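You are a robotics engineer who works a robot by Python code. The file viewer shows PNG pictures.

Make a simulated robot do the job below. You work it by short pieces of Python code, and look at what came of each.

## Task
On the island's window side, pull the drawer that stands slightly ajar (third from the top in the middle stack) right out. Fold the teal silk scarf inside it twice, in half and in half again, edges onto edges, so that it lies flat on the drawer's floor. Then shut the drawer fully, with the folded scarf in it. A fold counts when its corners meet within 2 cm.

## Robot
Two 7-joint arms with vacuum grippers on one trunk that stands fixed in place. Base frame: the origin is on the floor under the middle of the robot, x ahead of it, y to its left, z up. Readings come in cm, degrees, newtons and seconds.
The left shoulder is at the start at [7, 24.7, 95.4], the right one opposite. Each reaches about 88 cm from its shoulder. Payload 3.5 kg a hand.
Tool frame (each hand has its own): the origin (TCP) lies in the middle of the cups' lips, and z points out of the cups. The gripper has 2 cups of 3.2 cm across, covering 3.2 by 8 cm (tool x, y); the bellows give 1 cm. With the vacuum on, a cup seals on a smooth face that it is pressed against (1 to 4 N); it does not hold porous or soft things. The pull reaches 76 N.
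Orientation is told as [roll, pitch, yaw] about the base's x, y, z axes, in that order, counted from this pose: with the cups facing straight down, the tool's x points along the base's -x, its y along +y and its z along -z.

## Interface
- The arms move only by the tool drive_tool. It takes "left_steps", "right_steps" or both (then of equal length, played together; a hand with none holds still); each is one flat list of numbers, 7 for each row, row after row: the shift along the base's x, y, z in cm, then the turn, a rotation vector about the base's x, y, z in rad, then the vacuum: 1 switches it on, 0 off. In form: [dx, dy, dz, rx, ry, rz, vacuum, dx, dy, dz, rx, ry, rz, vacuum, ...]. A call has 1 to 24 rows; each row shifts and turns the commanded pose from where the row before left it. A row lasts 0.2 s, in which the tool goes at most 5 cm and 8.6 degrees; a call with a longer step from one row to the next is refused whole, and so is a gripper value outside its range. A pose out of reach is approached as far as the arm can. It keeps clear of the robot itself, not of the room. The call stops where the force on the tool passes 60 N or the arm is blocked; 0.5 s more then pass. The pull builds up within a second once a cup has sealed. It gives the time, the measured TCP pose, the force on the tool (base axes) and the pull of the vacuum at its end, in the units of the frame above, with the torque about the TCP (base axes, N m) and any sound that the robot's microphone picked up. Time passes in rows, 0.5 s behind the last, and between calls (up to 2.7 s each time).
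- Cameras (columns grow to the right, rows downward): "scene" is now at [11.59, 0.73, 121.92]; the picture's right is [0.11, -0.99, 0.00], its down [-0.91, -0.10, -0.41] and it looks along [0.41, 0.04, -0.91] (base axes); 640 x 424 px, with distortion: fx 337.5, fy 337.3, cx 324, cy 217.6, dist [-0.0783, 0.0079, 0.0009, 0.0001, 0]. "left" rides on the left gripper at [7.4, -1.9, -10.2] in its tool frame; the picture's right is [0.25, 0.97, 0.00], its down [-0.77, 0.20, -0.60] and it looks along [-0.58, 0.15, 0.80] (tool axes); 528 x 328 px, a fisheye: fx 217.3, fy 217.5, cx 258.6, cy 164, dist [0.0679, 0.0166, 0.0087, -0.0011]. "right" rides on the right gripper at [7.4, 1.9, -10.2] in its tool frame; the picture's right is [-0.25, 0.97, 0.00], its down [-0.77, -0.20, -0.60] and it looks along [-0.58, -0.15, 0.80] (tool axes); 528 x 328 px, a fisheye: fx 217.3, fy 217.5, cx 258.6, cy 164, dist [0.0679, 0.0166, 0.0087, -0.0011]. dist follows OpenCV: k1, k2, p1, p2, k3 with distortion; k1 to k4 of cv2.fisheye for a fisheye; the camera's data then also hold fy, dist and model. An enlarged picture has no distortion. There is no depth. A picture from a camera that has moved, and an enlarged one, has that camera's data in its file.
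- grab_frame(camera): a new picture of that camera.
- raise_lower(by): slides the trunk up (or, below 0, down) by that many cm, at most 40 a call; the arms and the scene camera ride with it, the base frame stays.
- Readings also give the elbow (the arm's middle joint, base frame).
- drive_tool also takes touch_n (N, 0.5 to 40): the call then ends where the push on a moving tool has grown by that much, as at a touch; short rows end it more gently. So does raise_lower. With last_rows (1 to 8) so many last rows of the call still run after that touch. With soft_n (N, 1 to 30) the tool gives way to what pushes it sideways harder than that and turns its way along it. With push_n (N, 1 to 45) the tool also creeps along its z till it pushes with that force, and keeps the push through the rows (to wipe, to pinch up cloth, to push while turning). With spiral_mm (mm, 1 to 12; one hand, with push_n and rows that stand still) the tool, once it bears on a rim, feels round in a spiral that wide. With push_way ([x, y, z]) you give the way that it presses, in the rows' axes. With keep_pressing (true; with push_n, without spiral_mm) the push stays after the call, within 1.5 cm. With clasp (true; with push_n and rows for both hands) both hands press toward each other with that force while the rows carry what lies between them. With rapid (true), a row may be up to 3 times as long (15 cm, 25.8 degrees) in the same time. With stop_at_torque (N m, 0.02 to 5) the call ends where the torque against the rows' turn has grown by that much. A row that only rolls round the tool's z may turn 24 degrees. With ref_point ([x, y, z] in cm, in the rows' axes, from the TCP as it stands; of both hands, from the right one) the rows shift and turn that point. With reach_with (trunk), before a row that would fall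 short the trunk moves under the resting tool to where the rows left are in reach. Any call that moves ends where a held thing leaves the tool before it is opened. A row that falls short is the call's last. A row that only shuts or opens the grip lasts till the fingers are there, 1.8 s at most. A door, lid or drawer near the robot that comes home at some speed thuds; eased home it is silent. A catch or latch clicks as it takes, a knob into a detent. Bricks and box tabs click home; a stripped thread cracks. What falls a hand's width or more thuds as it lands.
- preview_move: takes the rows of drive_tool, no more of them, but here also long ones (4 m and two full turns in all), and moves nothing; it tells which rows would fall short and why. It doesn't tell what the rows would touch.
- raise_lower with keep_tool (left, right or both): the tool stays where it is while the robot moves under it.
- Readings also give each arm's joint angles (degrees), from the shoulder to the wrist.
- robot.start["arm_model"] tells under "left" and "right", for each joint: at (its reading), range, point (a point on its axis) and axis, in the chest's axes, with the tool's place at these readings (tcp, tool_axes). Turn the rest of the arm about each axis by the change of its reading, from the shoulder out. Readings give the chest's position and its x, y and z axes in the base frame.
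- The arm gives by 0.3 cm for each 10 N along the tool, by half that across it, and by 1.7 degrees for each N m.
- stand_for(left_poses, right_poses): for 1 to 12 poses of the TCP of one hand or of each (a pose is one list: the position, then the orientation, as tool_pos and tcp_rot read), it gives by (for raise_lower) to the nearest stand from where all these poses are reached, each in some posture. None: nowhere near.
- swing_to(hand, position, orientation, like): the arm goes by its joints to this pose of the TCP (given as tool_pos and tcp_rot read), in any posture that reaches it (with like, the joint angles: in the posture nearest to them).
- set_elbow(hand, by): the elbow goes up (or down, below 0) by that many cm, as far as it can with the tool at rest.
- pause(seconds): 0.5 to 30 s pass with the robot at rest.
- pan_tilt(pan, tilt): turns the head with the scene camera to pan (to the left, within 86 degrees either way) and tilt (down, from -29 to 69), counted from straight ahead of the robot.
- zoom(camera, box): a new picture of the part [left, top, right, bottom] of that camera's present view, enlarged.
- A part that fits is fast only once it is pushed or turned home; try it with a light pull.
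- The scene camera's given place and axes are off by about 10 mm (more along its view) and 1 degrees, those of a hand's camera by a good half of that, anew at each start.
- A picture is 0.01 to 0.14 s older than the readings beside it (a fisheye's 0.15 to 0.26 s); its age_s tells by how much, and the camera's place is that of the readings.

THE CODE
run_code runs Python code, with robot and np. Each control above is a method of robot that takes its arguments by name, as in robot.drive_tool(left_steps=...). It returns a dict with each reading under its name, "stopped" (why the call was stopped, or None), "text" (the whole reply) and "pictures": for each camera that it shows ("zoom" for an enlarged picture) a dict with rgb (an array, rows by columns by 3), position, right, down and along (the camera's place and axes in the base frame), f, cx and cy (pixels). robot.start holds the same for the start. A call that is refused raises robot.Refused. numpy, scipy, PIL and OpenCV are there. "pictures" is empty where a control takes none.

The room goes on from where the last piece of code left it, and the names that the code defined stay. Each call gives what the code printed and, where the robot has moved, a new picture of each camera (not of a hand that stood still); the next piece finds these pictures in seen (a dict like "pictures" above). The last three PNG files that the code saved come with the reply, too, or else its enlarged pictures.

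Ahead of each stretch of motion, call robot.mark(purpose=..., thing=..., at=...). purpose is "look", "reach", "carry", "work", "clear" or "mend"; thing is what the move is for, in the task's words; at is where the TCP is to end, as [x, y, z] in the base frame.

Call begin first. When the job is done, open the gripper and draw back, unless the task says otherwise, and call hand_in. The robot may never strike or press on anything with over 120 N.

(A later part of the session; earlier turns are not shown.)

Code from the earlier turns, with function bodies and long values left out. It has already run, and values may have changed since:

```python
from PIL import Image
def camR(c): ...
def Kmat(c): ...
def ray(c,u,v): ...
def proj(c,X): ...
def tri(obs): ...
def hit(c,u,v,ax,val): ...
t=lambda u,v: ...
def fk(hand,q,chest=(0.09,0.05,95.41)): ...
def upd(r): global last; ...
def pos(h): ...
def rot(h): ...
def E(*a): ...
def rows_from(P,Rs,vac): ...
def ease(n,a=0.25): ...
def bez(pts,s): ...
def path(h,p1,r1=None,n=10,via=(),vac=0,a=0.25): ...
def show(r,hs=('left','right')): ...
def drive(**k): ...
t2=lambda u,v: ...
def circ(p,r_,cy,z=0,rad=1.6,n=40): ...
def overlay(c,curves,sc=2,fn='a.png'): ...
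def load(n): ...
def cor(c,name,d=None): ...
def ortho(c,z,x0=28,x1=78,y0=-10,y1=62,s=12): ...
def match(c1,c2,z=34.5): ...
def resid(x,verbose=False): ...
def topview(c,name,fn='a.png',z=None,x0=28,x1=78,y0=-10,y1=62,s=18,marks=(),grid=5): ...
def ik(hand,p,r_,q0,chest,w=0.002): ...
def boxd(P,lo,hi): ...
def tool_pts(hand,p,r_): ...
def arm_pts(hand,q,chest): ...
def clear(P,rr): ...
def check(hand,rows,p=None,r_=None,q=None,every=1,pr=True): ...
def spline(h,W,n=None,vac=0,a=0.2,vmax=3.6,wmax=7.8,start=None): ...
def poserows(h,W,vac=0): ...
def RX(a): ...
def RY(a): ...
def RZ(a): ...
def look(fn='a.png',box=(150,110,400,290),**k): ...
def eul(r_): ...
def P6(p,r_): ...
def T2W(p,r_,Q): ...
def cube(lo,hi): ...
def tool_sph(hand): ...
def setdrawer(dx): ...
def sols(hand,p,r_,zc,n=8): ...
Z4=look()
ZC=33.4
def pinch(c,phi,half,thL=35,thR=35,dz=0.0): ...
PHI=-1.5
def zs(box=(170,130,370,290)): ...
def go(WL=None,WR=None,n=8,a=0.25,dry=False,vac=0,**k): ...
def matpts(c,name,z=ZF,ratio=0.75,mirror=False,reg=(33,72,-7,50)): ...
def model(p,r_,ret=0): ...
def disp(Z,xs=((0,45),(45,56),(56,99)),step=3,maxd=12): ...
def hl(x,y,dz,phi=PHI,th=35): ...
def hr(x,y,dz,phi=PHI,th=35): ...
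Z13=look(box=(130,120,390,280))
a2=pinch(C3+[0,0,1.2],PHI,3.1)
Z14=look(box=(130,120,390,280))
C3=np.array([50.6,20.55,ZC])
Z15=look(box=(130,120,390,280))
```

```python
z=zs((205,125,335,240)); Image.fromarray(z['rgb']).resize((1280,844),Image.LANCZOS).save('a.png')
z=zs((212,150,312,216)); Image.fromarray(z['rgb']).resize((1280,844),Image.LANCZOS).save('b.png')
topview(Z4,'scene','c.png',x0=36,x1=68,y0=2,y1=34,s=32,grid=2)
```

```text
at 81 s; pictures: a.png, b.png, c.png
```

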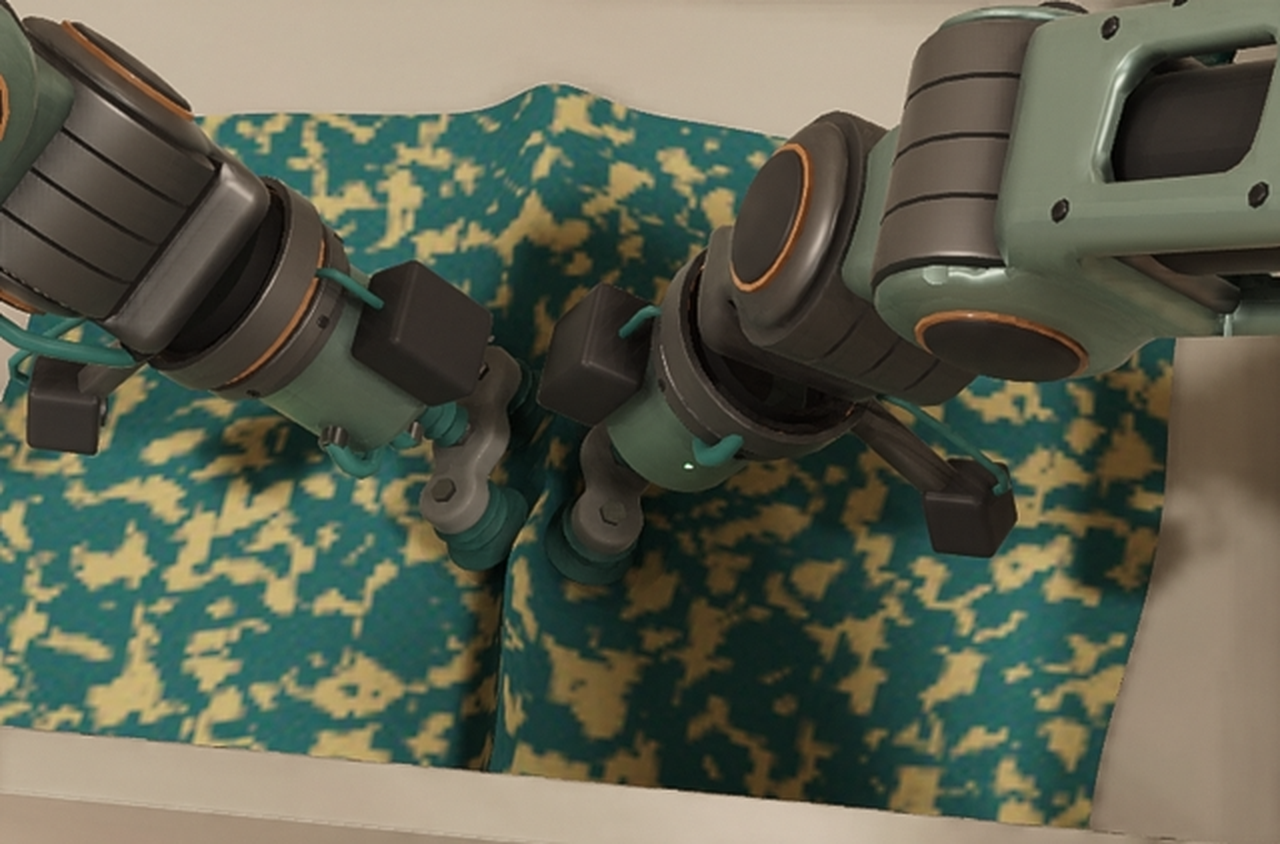

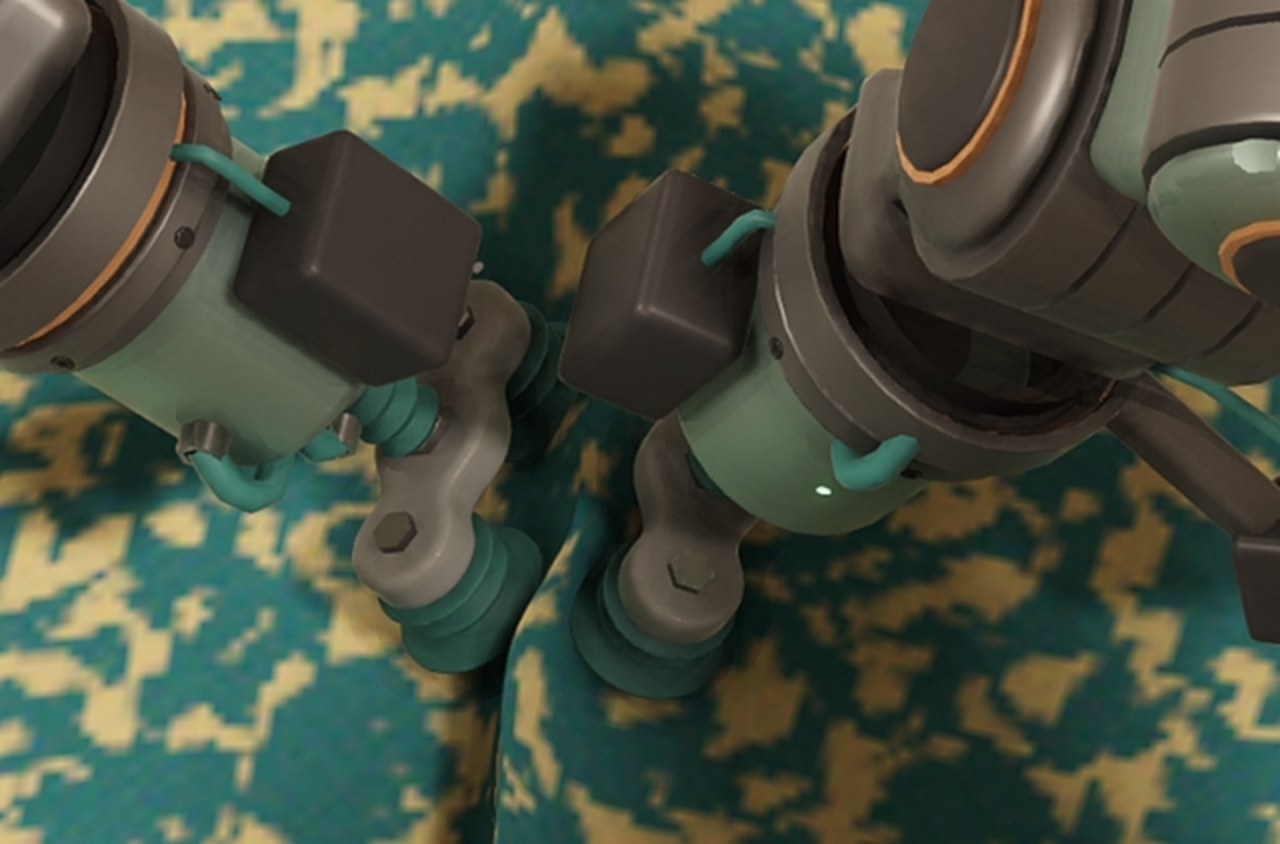

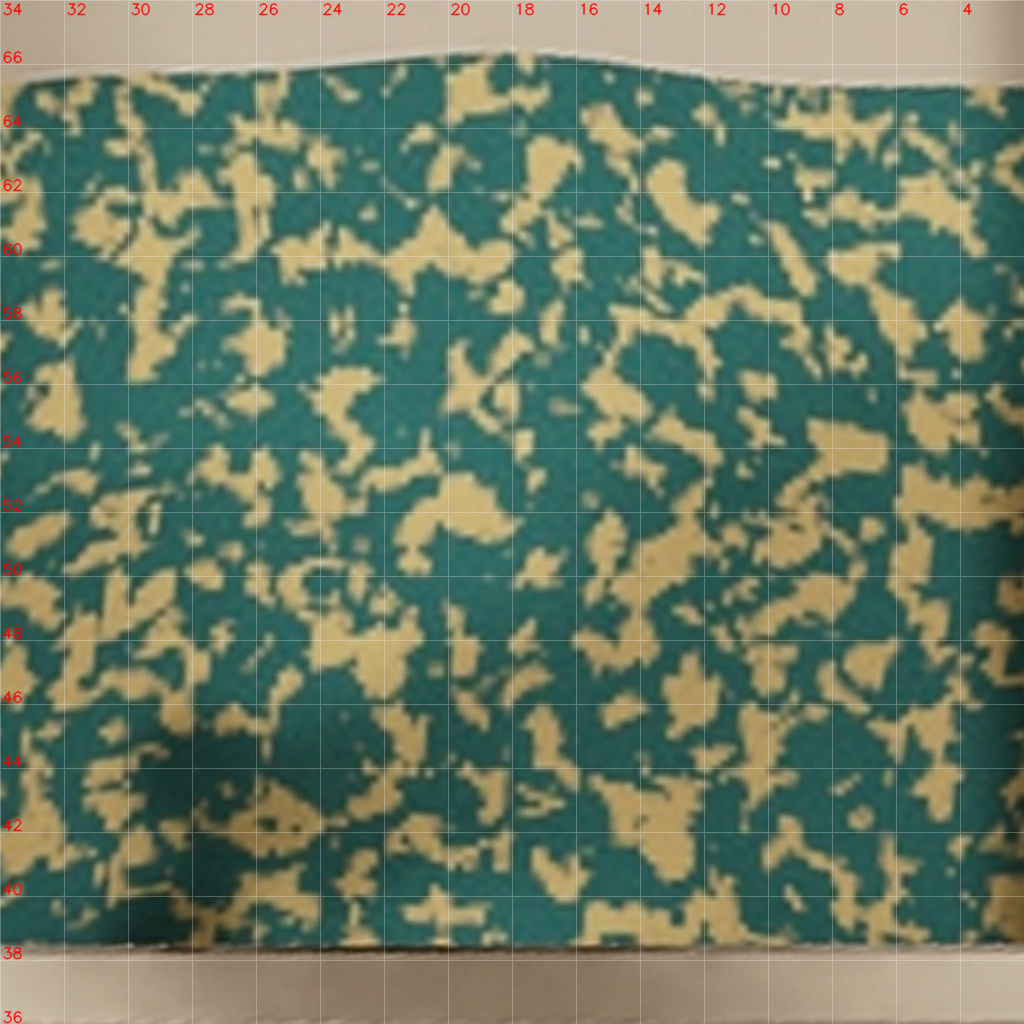

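```python
a1=pinch(C3+[0,0,0.9],PHI,2.2); a2=pinch(C3+[0,0,0.8],PHI,3.6)
r=go([a1[0],a2[0]],[a1[1],a2[1]],n=5)
Z16=look(box=(130,120,390,280)); disp(Z16)
z=zs((205,125,335,240)); Image.fromarray(z['rgb']).resize((1280,844),Image.LANCZOS).save('b.png')
```

```text
t 82.8 stopped None chest [-0.01, -0.09, 80.6] []
  left [50.57, 24.06, 35.01] [-0.3, -35.3, -91.2] F [0.1, 1.1, -0.7] T [-0.04, 0.01, 0.0] pull 0.1 q [73.3, 48.4, 70.1, 85.4, 36.1, -20.3, -142.6] el [31.5, 49.68, 71.99]
  right [50.4, 16.97, 35.11] [0.0, -34.6, 88.5] F [0.2, 0.2, 0.5] T [-0.01, -0.02, -0.01] pull 0.1 q [84.2, -11.8, 41.2, 67.8, 7.7, -9.7, -85.2] el [41.64, -15.04, 74.67]
-5 [[0.29, 5.17], [0.02, 4.89], [-0.04, 4.58]]
-2 [[0.33, 5.16], [0.26, 5.04], None]
1 [[0.41, 5.22], [0.31, 5.02], None]
4 [[0.52, 5.19], [0.47, 4.96], None]
7 [[0.59, 5.23], [0.61, 5.0], [0.45, 3.92]]
10 [[0.76, 5.2], [0.73, 5.09], [0.48, 3.86]]
13 [[0.88, 5.4], [1.15, 4.86], [0.47, 3.74]]
16 [None, None, [0.58, 3.59]]
19 [[0.42, 0.63], [0.24, 1.23], [0.97, 3.33]]
22 [[0.12, 0.46], [0.04, 0.64], [0.01, 2.26]]
25 [[-0.23, 0.32], [-0.33, 0.84], [-0.28, 2.27]]
28 [[-0.43, 0.34], [-0.58, 0.8], [-0.59, 2.2]]
31 [[-0.73, 0.45], [-0.7, 1.07], [-0.71, 2.31]]
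34 [[-0.96, 0.31], [-0.94, 1.34], None]
37 [[-1.2, 0.43], [-1.2, 1.1], None]
at 83 s; pictures: scene, right, left, a.png, b.png
```

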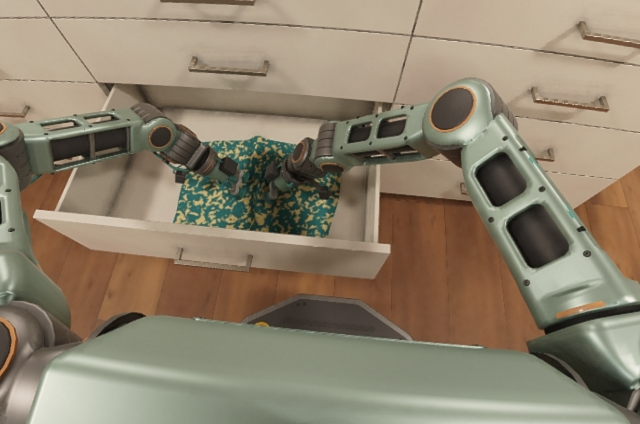

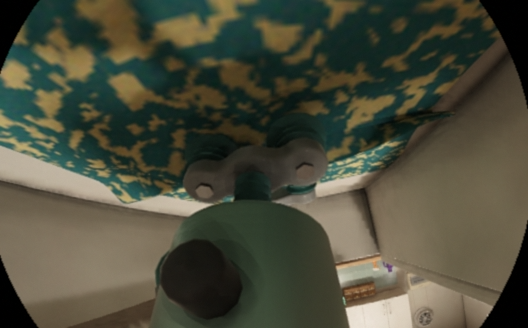

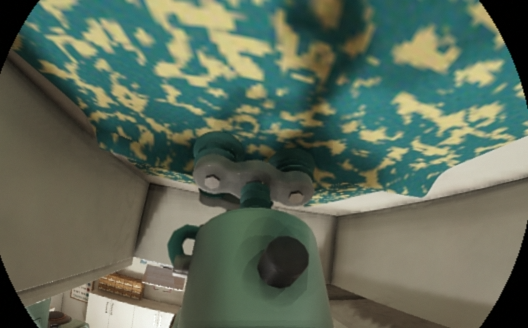

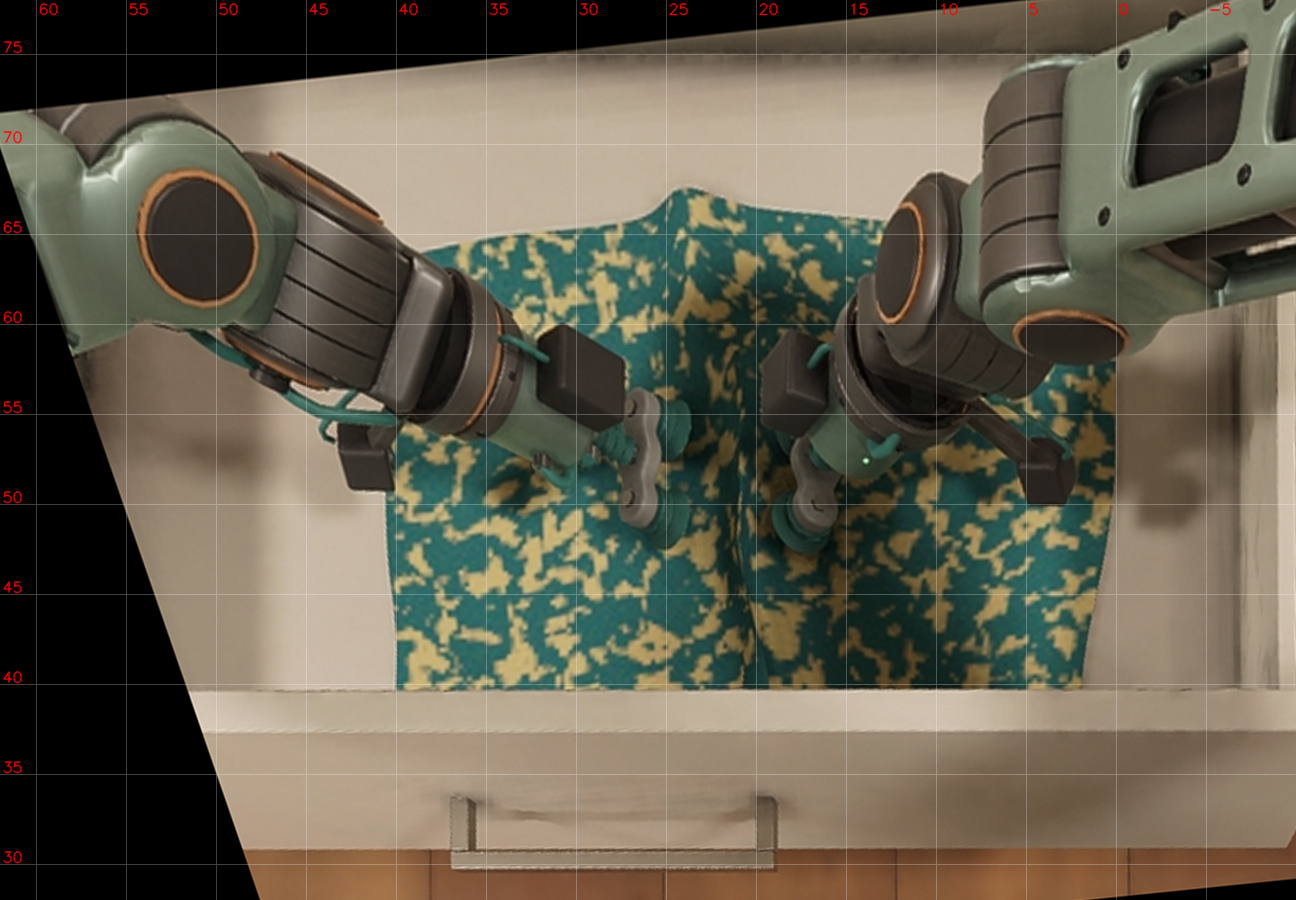

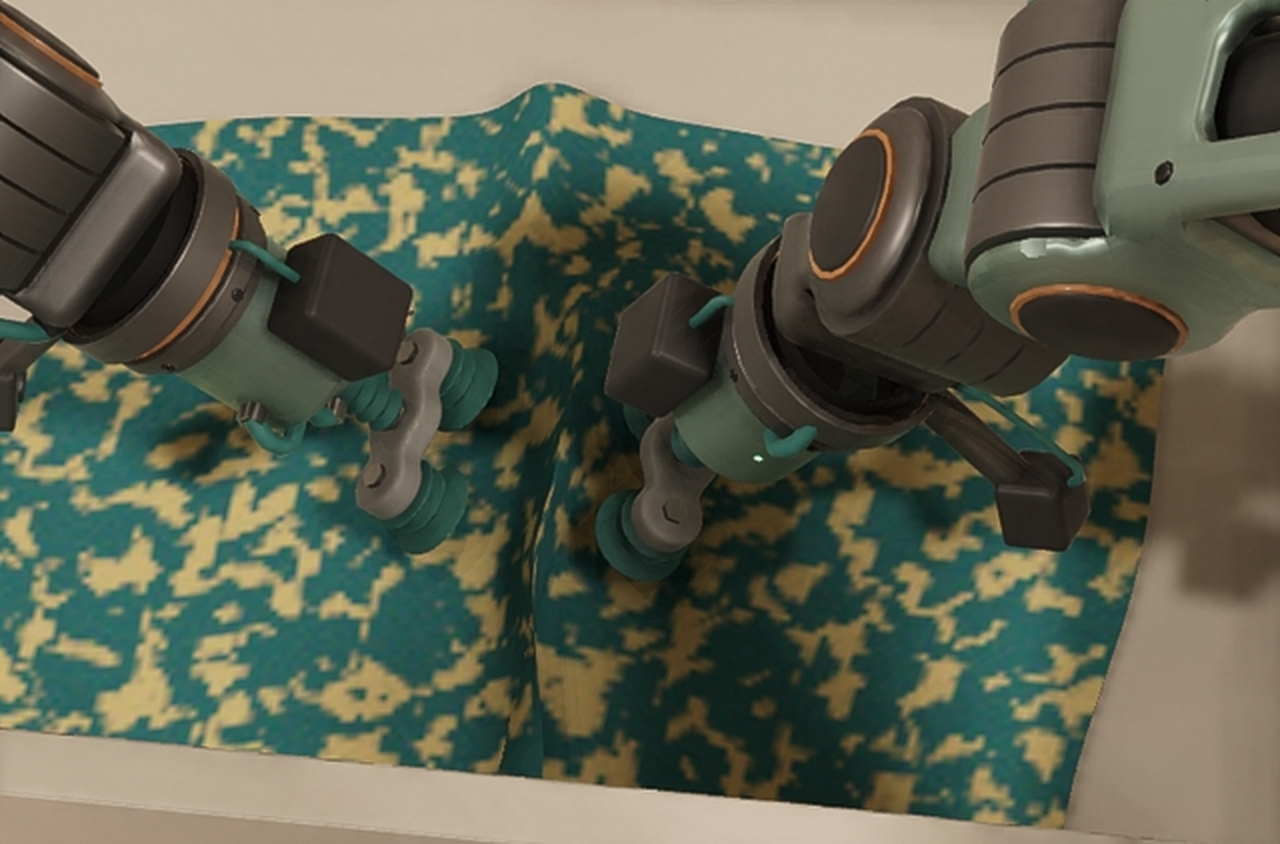

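```python
C3=np.array([50.2,20.4,ZC])
robot.mark(purpose='work',thing='the teal silk scarf: pinch and lift its centre line',at=[50.2,20.4,42.3])
r=go(*pinch(C3+[0,0,-0.4],PHI,2.8),n=4)
a3=pinch(C3+[0,0,-0.4],PHI,1.6); a4=pinch(C3+[0,0,-0.2],PHI,0.9)
r=go([a3[0],a4[0]],[a3[1],a4[1]],n=9)
zb=zs((205,125,335,240)); Image.fromarray(zb['rgb']).resize((1280,844),Image.LANCZOS).save('c.png')
r=go(*pinch(C3+[0,0,8],PHI,0.9),n=11)
Z17=look(box=(140,110,390,280))
z=zs((190,115,360,232)); Image.fromarray(z['rgb']).resize((1280,844),Image.LANCZOS).save('b.png')
```

```text
t 84.1 stopped None chest [-0.03, -0.11, 80.61] []
  left [50.14, 23.12, 34.02] [-0.3, -35.2, -91.2] F [0.0, 0.8, 1.1] T [0.03, 0.01, -0.03] pull 0.0 q [72.1, 47.4, 69.8, 85.4, 34.8, -19.1, -142.1] el [31.83, 49.06, 71.52]
  right [50.2, 17.6, 33.98] [0.0, -34.6, 88.4] F [-0.2, -0.2, 2.5] T [-0.05, 0.02, 0.0] pull 0.0 q [82.4, -13.1, 40.6, 65.3, 7.6, -9.9, -85.3] el [40.61, -14.78, 73.7]
t 86.1 stopped None chest [0.0, -0.1, 80.6] []
  left [50.18, 21.36, 34.08] [-0.3, -35.2, -91.0] F [-0.5, 5.7, 0.8] T [-0.03, -0.04, -0.01] pull 0.0 q [72.1, 46.0, 69.9, 86.5, 34.3, -17.4, -140.2] el [32.42, 48.2, 71.23]
  right [50.17, 19.31, 34.02] [0.0, -34.5, 88.3] F [-0.3, -5.4, 0.1] T [0.04, -0.02, -0.01] pull 0.1 q [81.6, -15.5, 40.7, 62.2, 8.3, -11.0, -84.3] el [40.19, -13.15, 73.58]
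t 88.7 stopped None chest [0.01, 0.01, 80.38] []
  left [50.16, 21.33, 42.19] [-0.3, -35.2, -91.0] F [0.0, 5.7, 0.5] T [-0.04, -0.04, -0.01] pull 0.0 q [81.0, 51.2, 72.0, 96.9, 41.3, -17.2, -134.4] el [31.38, 50.55, 75.76]
  right [50.21, 19.28, 42.13] [-0.1, -34.7, 88.4] F [-0.5, -5.0, -0.3] T [0.02, 0.02, -0.01] pull 0.1 q [93.0, -12.1, 46.3, 74.4, 12.1, -9.8, -80.2] el [41.46, -14.96, 80.07]
at 89 s; pictures: scene, right, left, c.png, a.png, b.png
```

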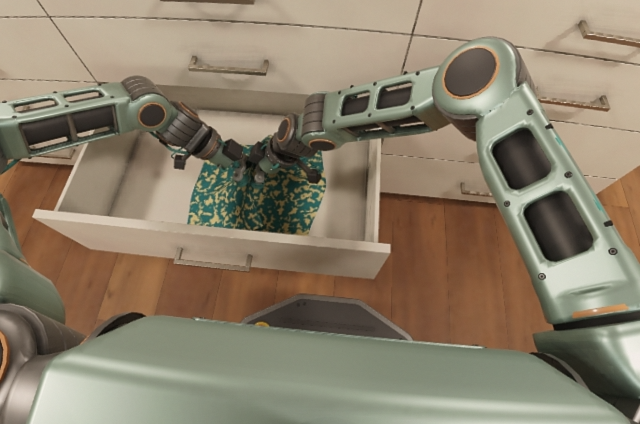

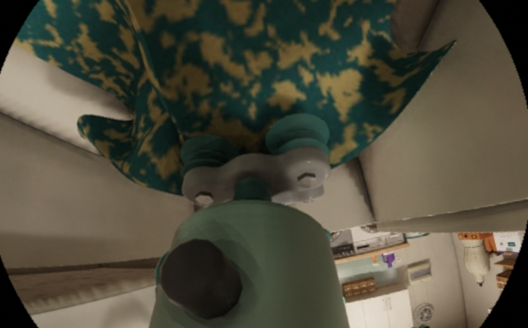

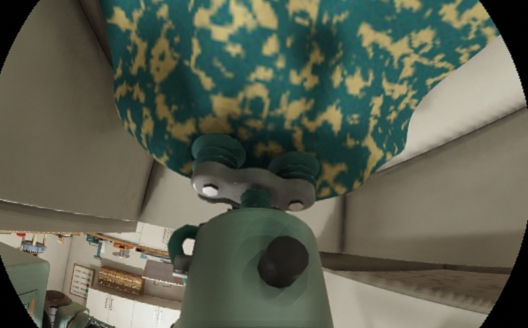

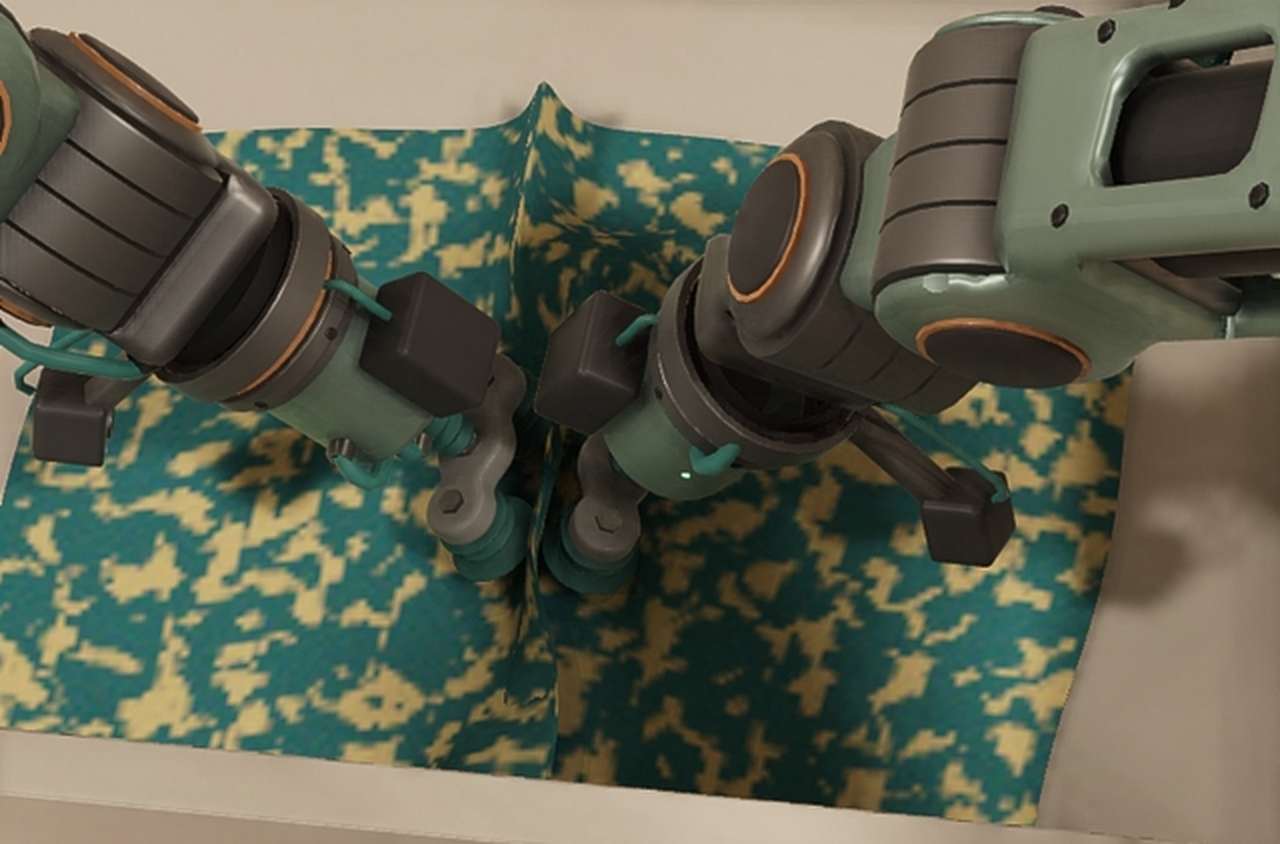

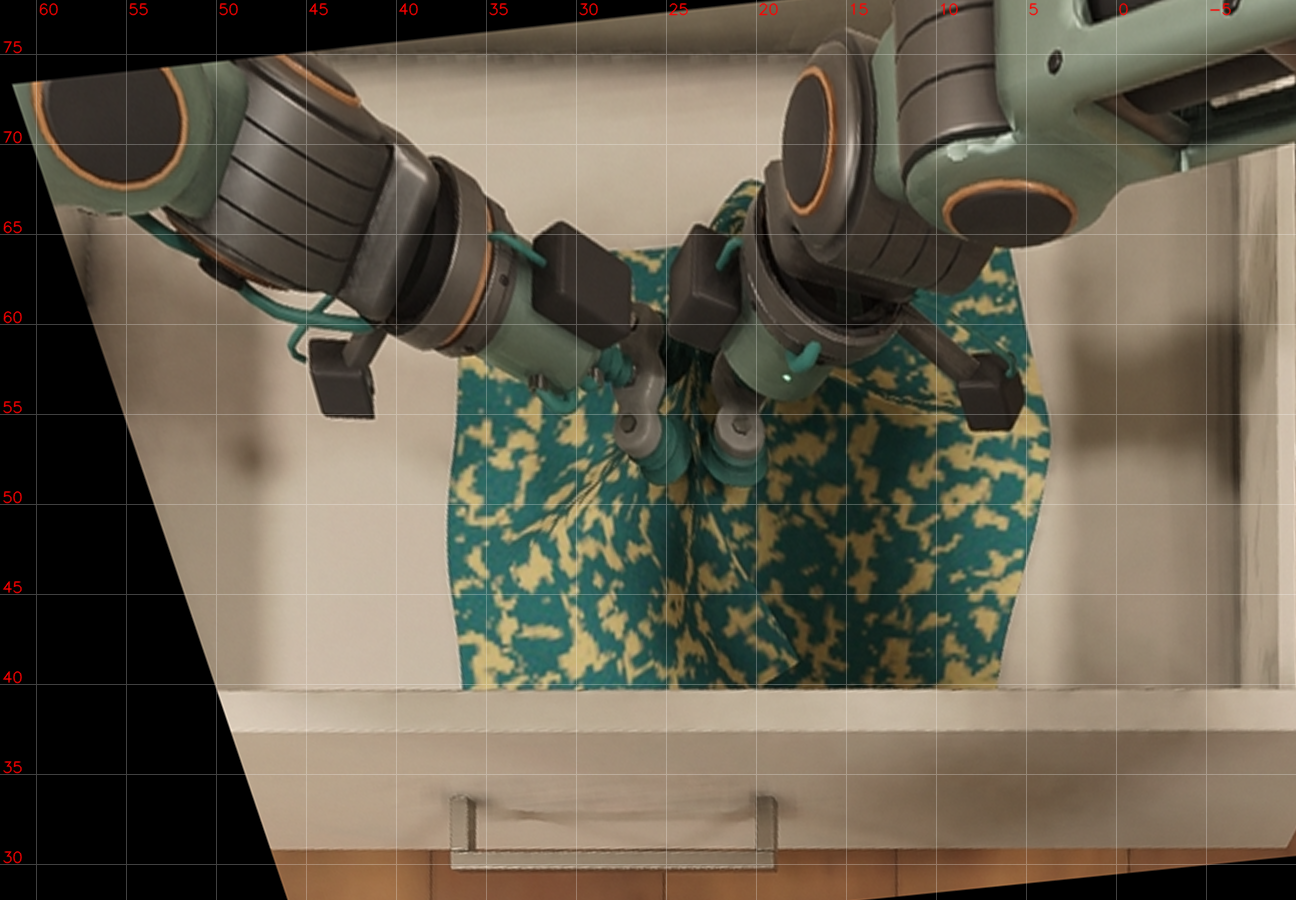

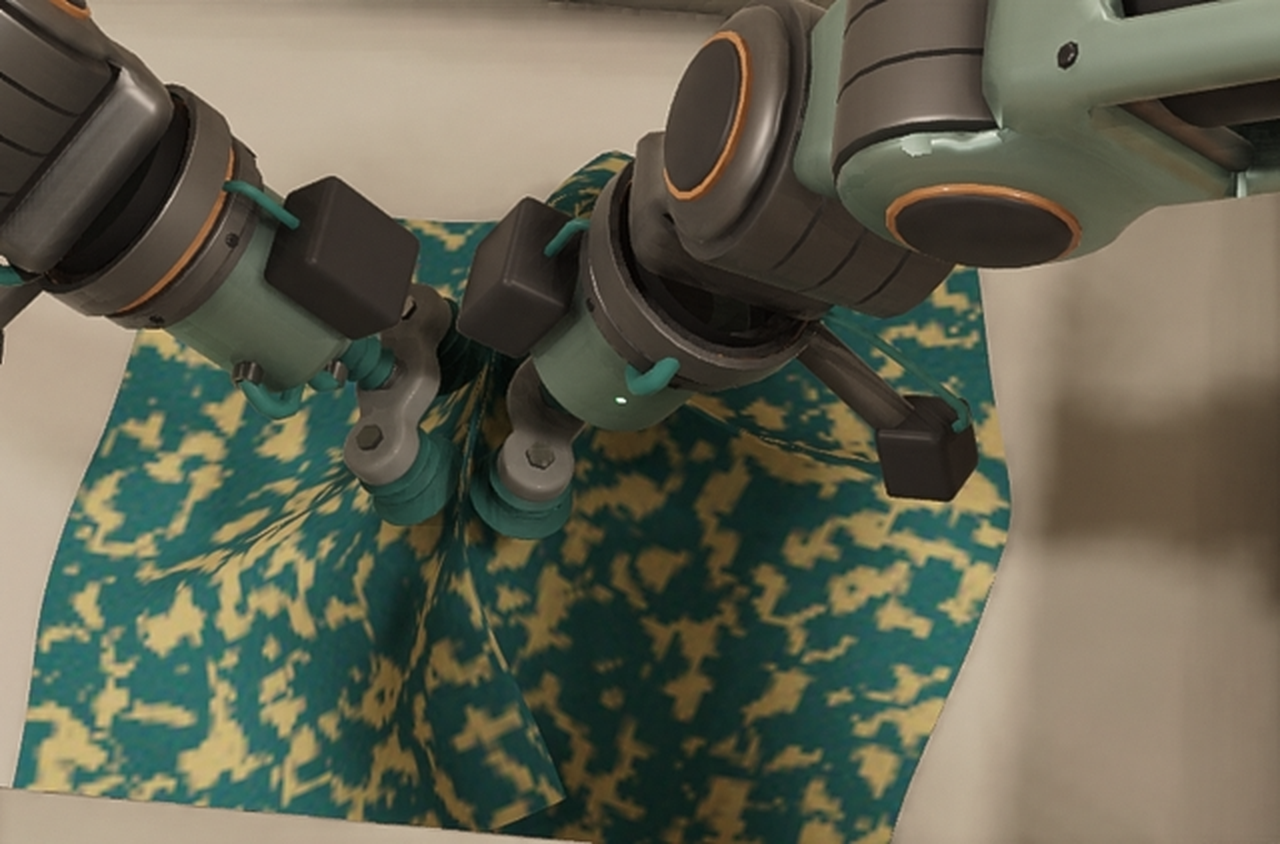

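```python
def pw(pts,phi=PHI,half=0.9,**k):
    A=[pinch([p[0],p[1],ZC+p[2]],p[3] if len(p)>3 else phi,half,**k) for p in pts]; return [a[0] for a in A],[a[1] for a in A]
WL,WR=pw([(50.2,17.5,16),(50.2,11,21.5),(50.2,3.5,22.5)])
go(WL,WR,n=20,dry=True)
W2=pw([(50.2,3.5,22.5),(50.2,12,16),(50.2,20,8),(50.2,26,2),(50.2,28,1),(50.2,30,1)])
print(robot.preview_move(left_steps=poserows('left',W2[0]),right_steps=poserows('right',W2[1]))['text'])
```

```text
left
1 [50.22 21.28 42.5 ] err0.0 tool (8.4, 'h2', 8) arm (8.3, 'h2', 17) [  81.   51.   72.   97.   42.  -17. -134.]
4 [50.22 20.74 45.08] err0.0 tool (8.4, 'h2', 8) arm (8.3, 'h2', 17) [  84.   52.   73.  100.   44.  -17. -132.]
7 [50.22 18.92 49.43] err0.0 tool (9.1, 'h2', 8) arm (9.0, 'h2', 17) [  88.   52.   75.  104.   47.  -17. -127.]
10 [50.22 15.94 53.31] err0.0 tool (9.0, 'h1', 8) arm (8.9, 'h1', 17) [  92.   49.   78.  107.   50.  -17. -120.]
13 [50.22 11.73 55.86] err0.0 tool (8.5, 'h1', 8) arm (8.4, 'h1', 17) [  93.   45.   80.  108.   50.  -16. -114.]
16 [50.22  7.19 56.67] err0.0 tool (8.4, 'h1', 8) arm (8.3, 'h1', 17) [  94.   39.   81.  108.   50.  -13. -108.]
19 [50.22  4.58 56.82] err0.0 tool (8.5, 'h1', 8) arm (8.4, 'h1', 17) [  93.   35.   82.  107.   50.  -12. -106.]
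20 [50.22  4.4  56.82] err0.0 tool (8.5, 'h1', 8) arm (8.4, 'h1', 17) [  93.   35.   82.  107.   50.  -12. -106.]
right
1 [50.18 19.48 42.5 ] err0.0 tool (11.2, 'front', 9) arm (11.4, 'h2', 17) [ 93. -12.  47.  74.  12. -10. -80.]
4 [50.18 18.94 45.08] err0.0 tool (10.8, 'wallR', 9) arm (11.6, 'h2', 17) [ 97. -11.  48.  78.  13. -10. -79.]
7 [50.18 17.12 49.43] err0.0 tool (10.1, 'wallR', 9) arm (12.0, 'cab', 17) [103.  -7.  50.  85.  14. -11. -77.]
10 [50.18 14.14 53.31] err0.0 tool (10.1, 'wallR', 9) arm (12.0, 'cab', 17) [108.  -1.  51.  92.  15. -11. -77.]
13 [50.18  9.93 55.86] err0.0 tool (10.1, 'wallR', 9) arm (12.0, 'cab', 17) [112.   5.  51.  98.  14. -12. -78.]
16 [50.18  5.39 56.67] err0.0 tool (10.2, 'wallR', 9) arm (11.9, 'top', 11) [115.  11.  48. 103.  14. -13. -81.]
19 [50.18  2.78 56.82] err0.0 tool (10.5, 'wallR', 9) arm (11.9, 'top', 11) [116.  15.  47. 106.  13. -13. -83.]
20 [50.18  2.6  56.82] err0.0 tool (10.6, 'wallR', 9) arm (11.9, 'top', 11) [116.  15.  47. 106.  13. -13. -83.]
every row is in reach
right hand would fall short: row 6 (row 6: joint 2 at its end (1 is at the shoulder); short by 2.2 cm and 0.0 degrees; no clear posture reaches the last pose from here; it does with the tool turned by [-1.0, -25.0, -17.0] degrees about the base axes; with reach_with the robot looks for a place from which the rows are in reach)
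at 89 s; pictures: scene
```

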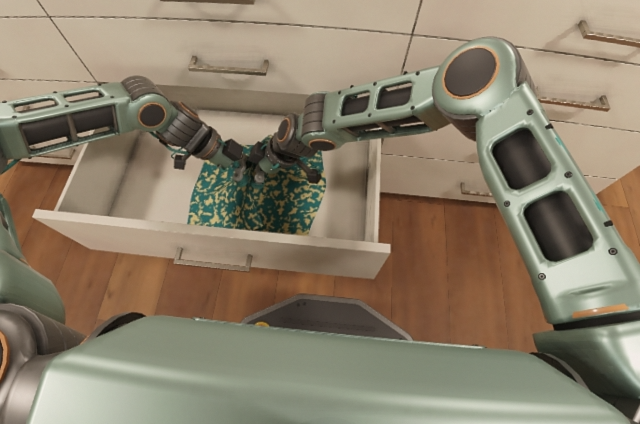

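```python
robot.mark(purpose='work',thing='the teal silk scarf: first fold, lift till both halves hang',at=[50.2,2.5,56.8])
WL,WR=pw([(50.2,17.5,16),(50.2,11,21.5),(50.2,2.5,22.5)])
r=go(WL,WR,n=22)
z=zs((220,70,400,250)); Image.fromarray(z['rgb']).resize((1280,844),Image.LANCZOS).save('a.png')
for h,fn in (('left','b.png'),('right','c.png')):
    f=robot.grab_frame(camera=h)['pictures'][h]; Image.fromarray(f['rgb'][::-1,::-1]).resize((1056,656),Image.LANCZOS).save(fn)
```

```text
t 94.0 stopped None chest [0.01, -0.03, 80.7] []
  left [50.14, 3.6, 56.77] [-0.3, -35.2, -91.0] F [0.9, 4.9, 0.0] T [-0.06, 0.05, 0.02] pull 0.1 q [92.6, 33.6, 82.3, 106.2, 49.7, -11.2, -105.1] el [38.37, 41.89, 81.61]
  right [50.14, 1.38, 56.72] [-0.1, -34.8, 88.3] F [-1.1, -6.2, -1.1] T [0.03, -0.02, 0.0] pull 0.1 q [115.8, 16.3, 46.1, 106.6, 13.4, -13.1, -83.8] el [39.5, -32.71, 93.81]
at 96 s; pictures: scene, right, left, a.png, b.png, c.png
```

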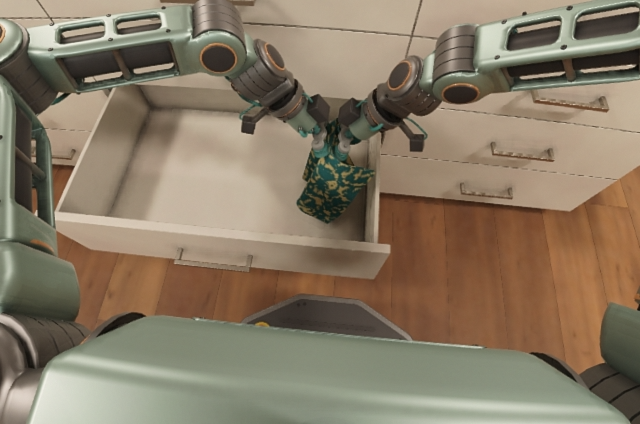

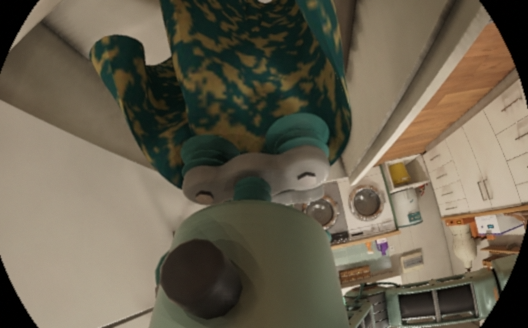

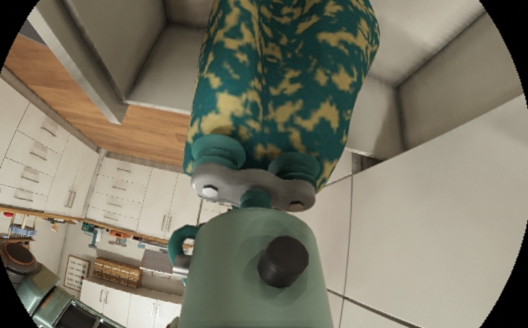

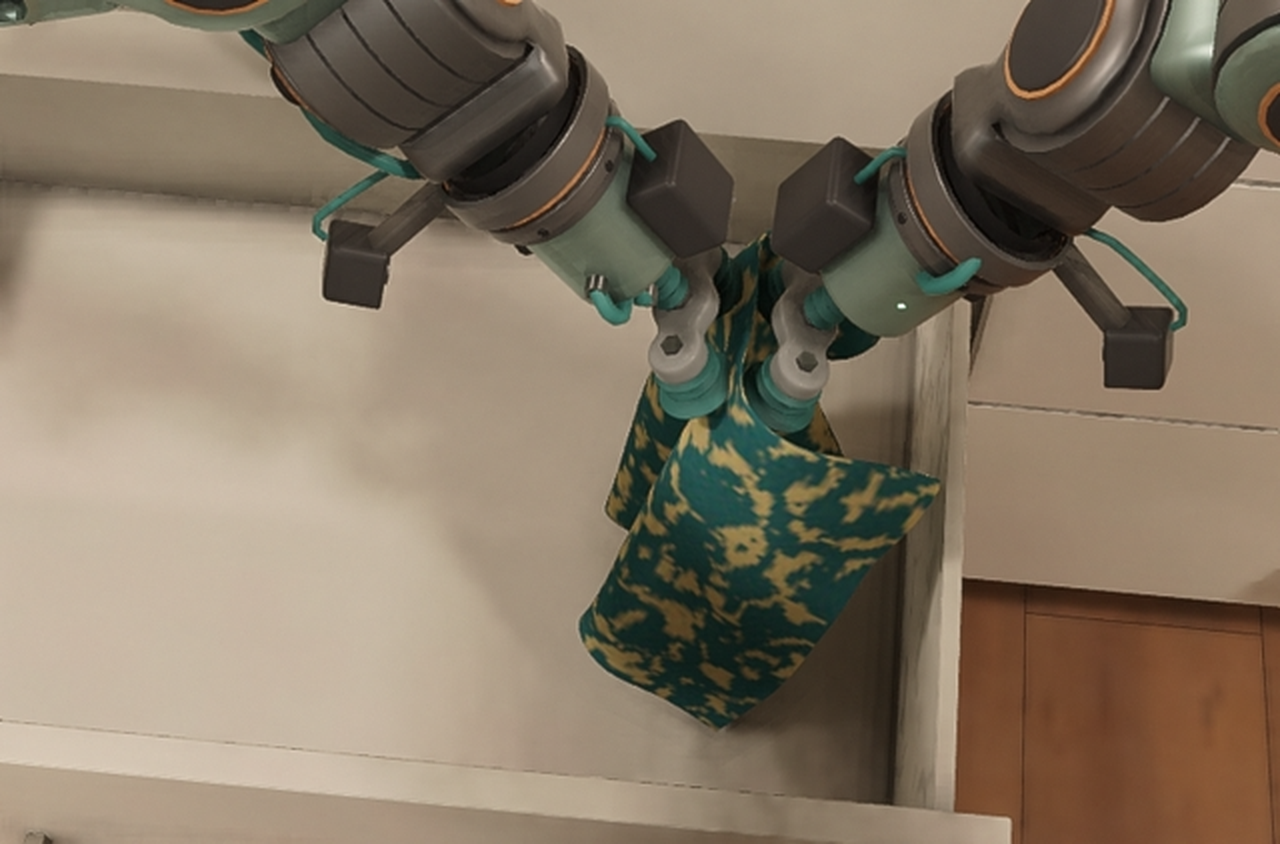

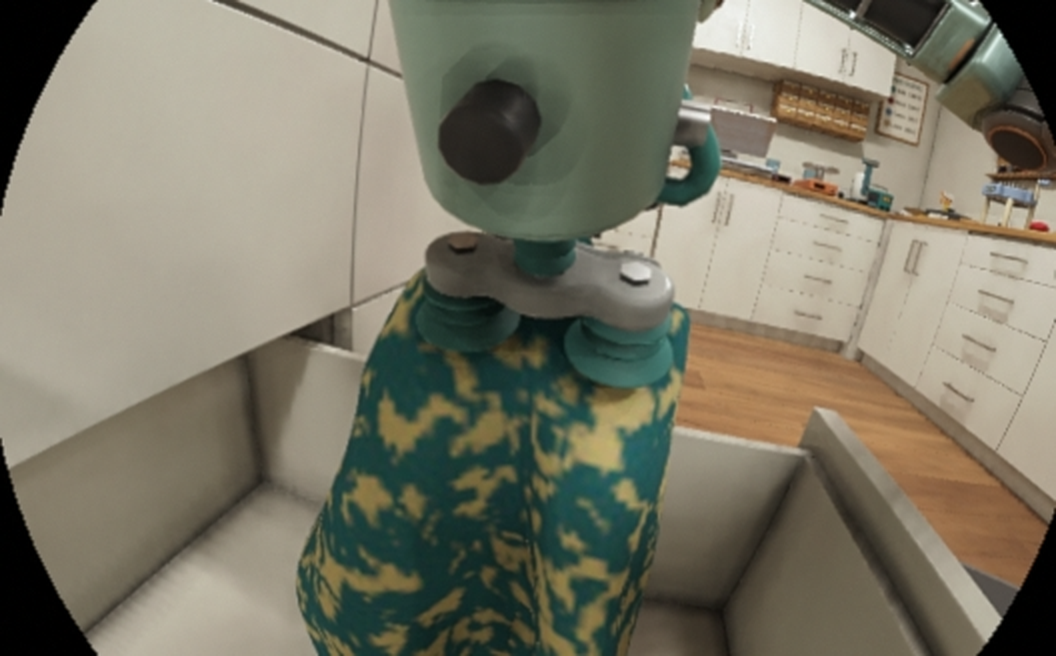

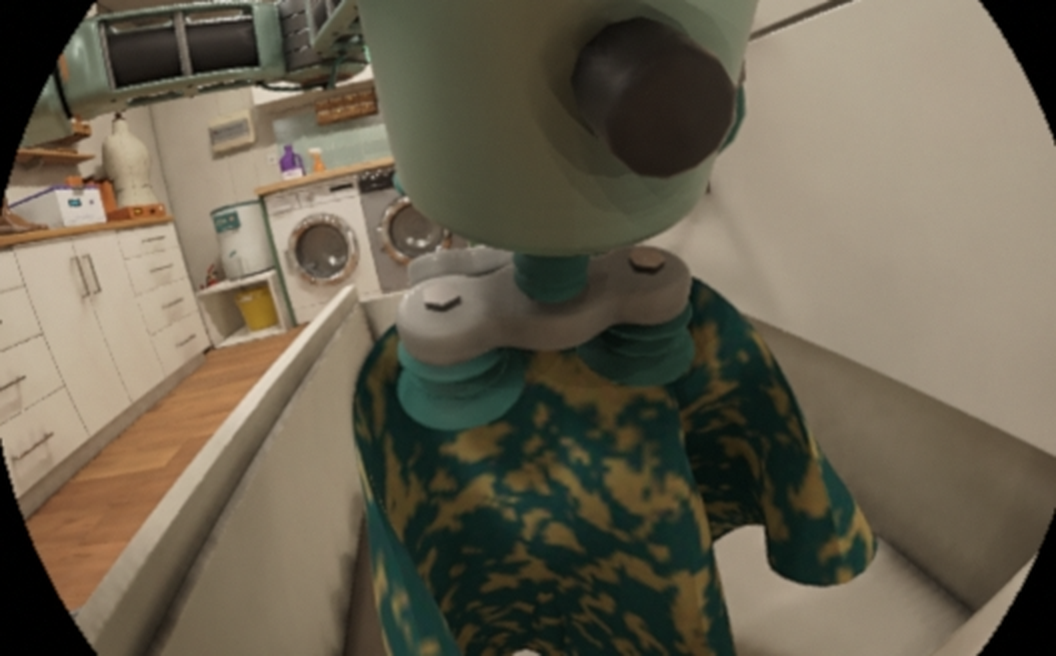

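```python
robot.mark(purpose='work',thing='the teal silk scarf: first fold, lay it down doubled',at=[50.2,27,36.3])
WL,WR=pw([(50.2,8.5,18.3),(50.2,15,12),(50.2,22,5),(50.2,27,2.0)])
r=go(WL,WR,n=24,a=0.2)
Z18_=look(box=(150,110,390,270))
z=zs((190,115,380,240)); Image.fromarray(z['rgb']).resize((1280,844),Image.LANCZOS).save('b.png')
```

```text
t 101.4 stopped None chest [0.02, 0.11, 80.36] []
  left [50.18, 27.8, 36.18] [-0.3, -35.3, -91.1] F [-0.4, 2.6, 0.6] T [-0.04, 0.01, -0.05] pull 0.1 q [76.1, 52.5, 67.9, 85.8, 37.0, -23.7, -144.9] el [30.16, 51.13, 73.39]
  right [50.16, 26.15, 36.12] [0.0, -34.8, 88.3] F [0.2, -3.1, -2.5] T [0.0, 0.04, -0.03] pull 0.0 q [78.6, -23.7, 46.6, 49.2, 16.6, -16.1, -86.1] el [37.69, -8.15, 72.07]
at 102 s; pictures: scene, right, left, a.png, b.png
```

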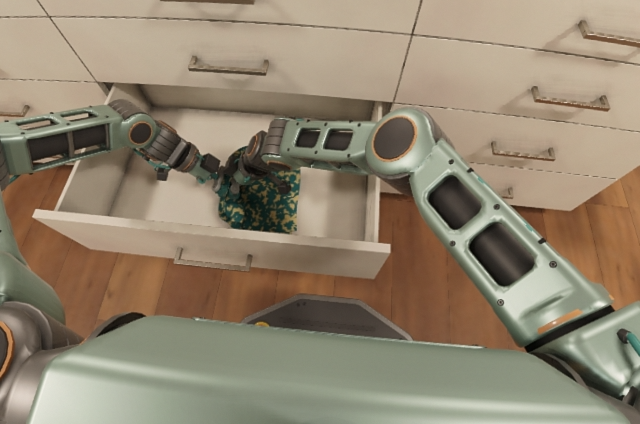

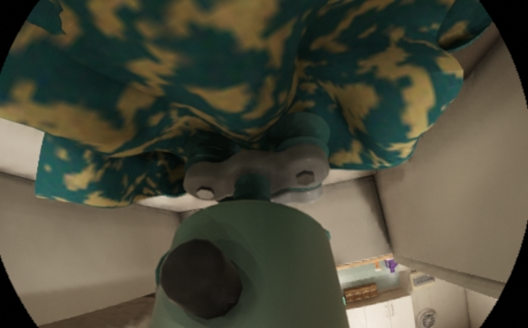

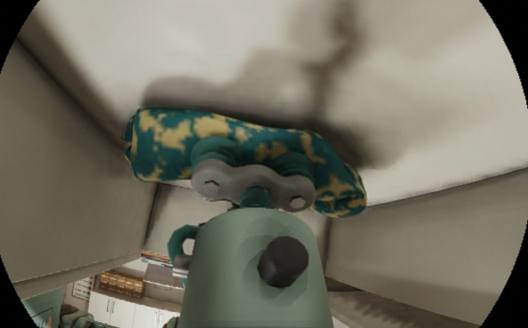

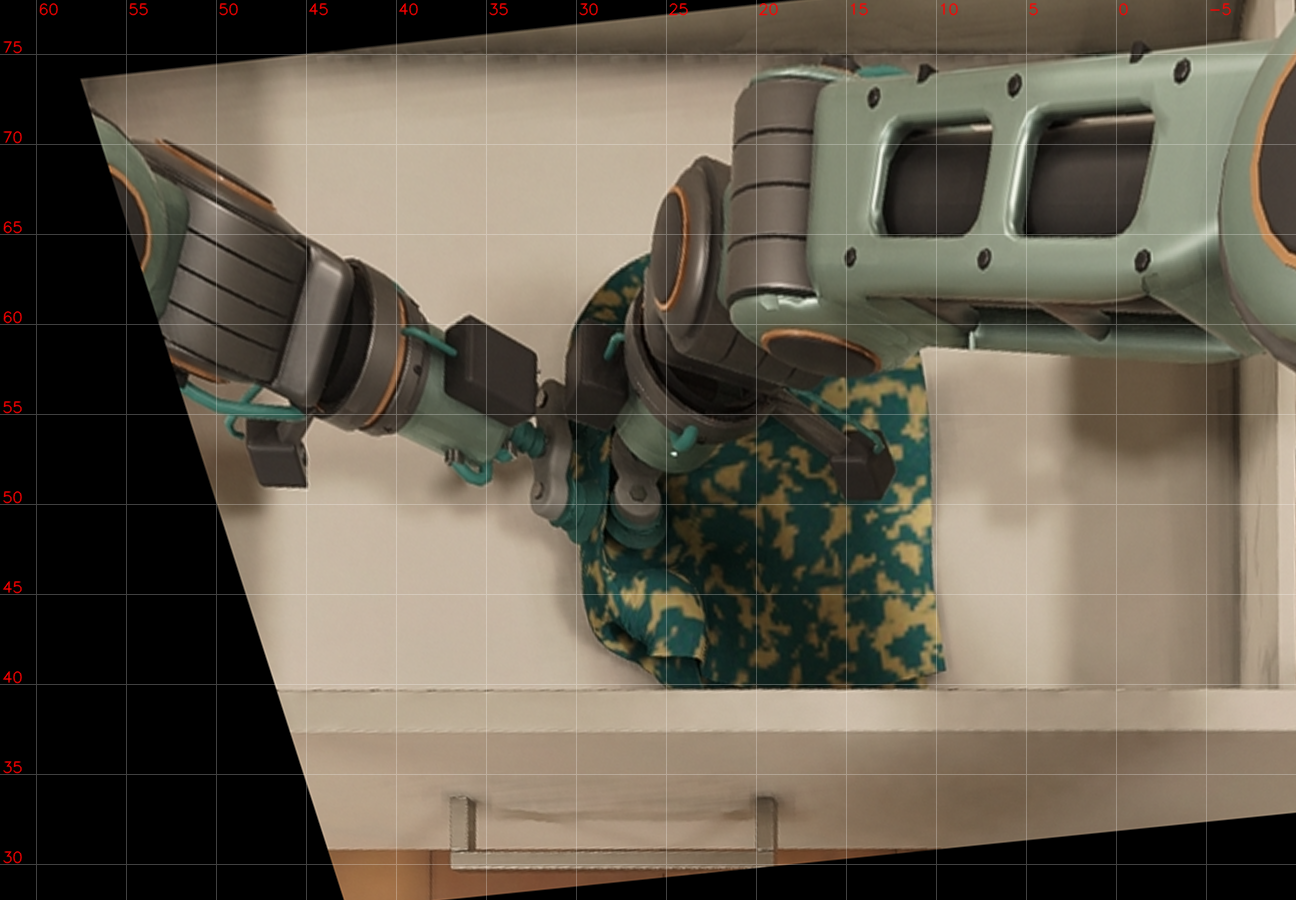

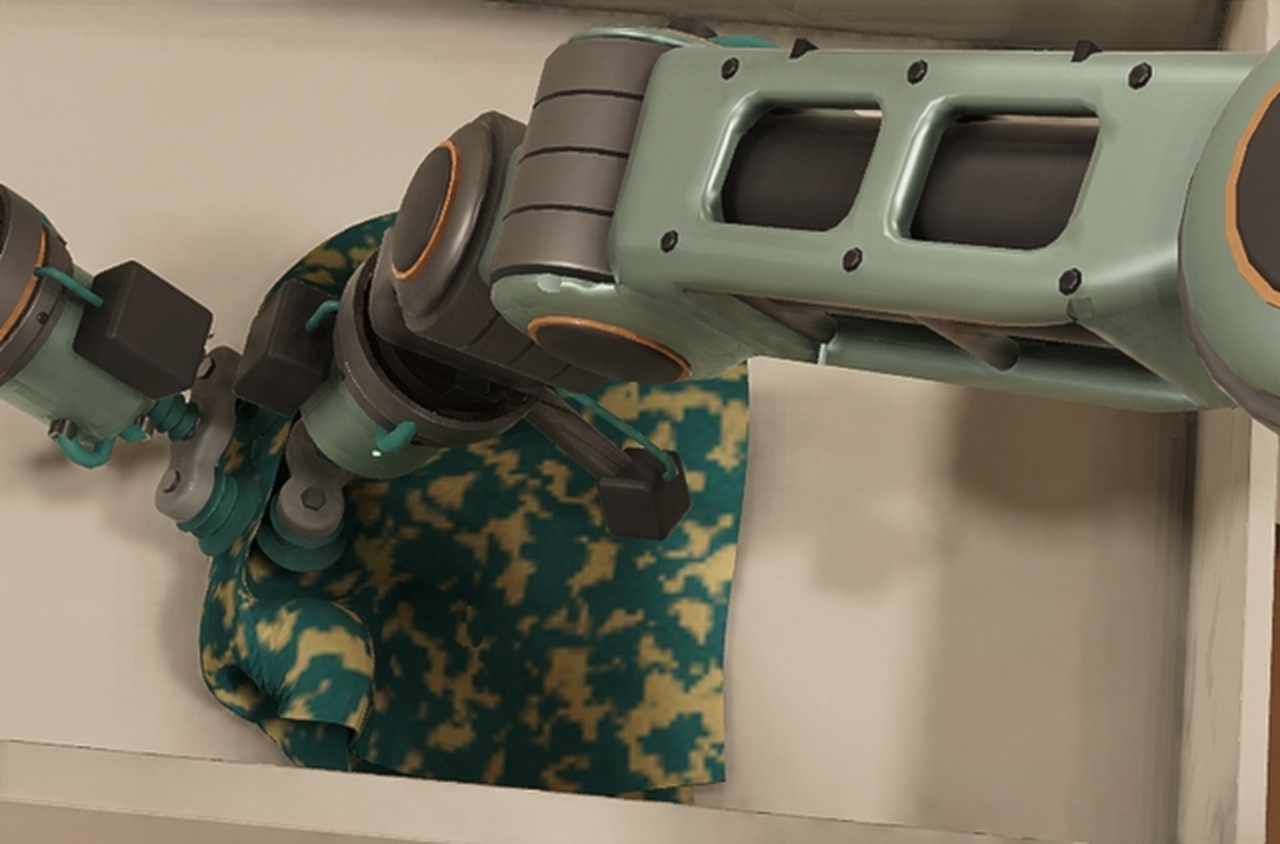

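```python
robot.mark(purpose='clear',thing='the teal silk scarf after the first fold',at=[50,37,44])
r=go([hl(50.2,32,2.3),hl(50.2,36,5),hl(50.2,38,8)],[hr(50.1,25.8,5),hr(50,21,10),hr(49,2,13)],n=16)
Z19=look(box=(150,110,390,270))
z=zs((190,115,380,240)); Image.fromarray(z['rgb']).resize((1280,844),Image.LANCZOS).save('b.png')
```

```text
t 105.6 stopped None chest [0.01, 0.11, 80.39] []
  left [50.03, 37.92, 42.3] [-0.2, -35.3, -91.1] F [-0.3, 0.4, 0.7] T [-0.04, 0.01, -0.02] pull 0.1 q [85.7, 61.4, 64.9, 82.8, 46.9, -34.0, -154.4] el [26.55, 54.81, 77.95]
  right [48.93, 1.9, 47.18] [-0.1, -34.7, 88.4] F [-0.1, -0.5, 0.0] T [0.02, 0.01, 0.01] pull 0.0 q [101.7, 15.9, 47.9, 102.9, 15.1, -5.1, -92.1] el [41.93, -32.32, 85.5]
at 106 s; pictures: scene, right, left, a.png, b.png
```

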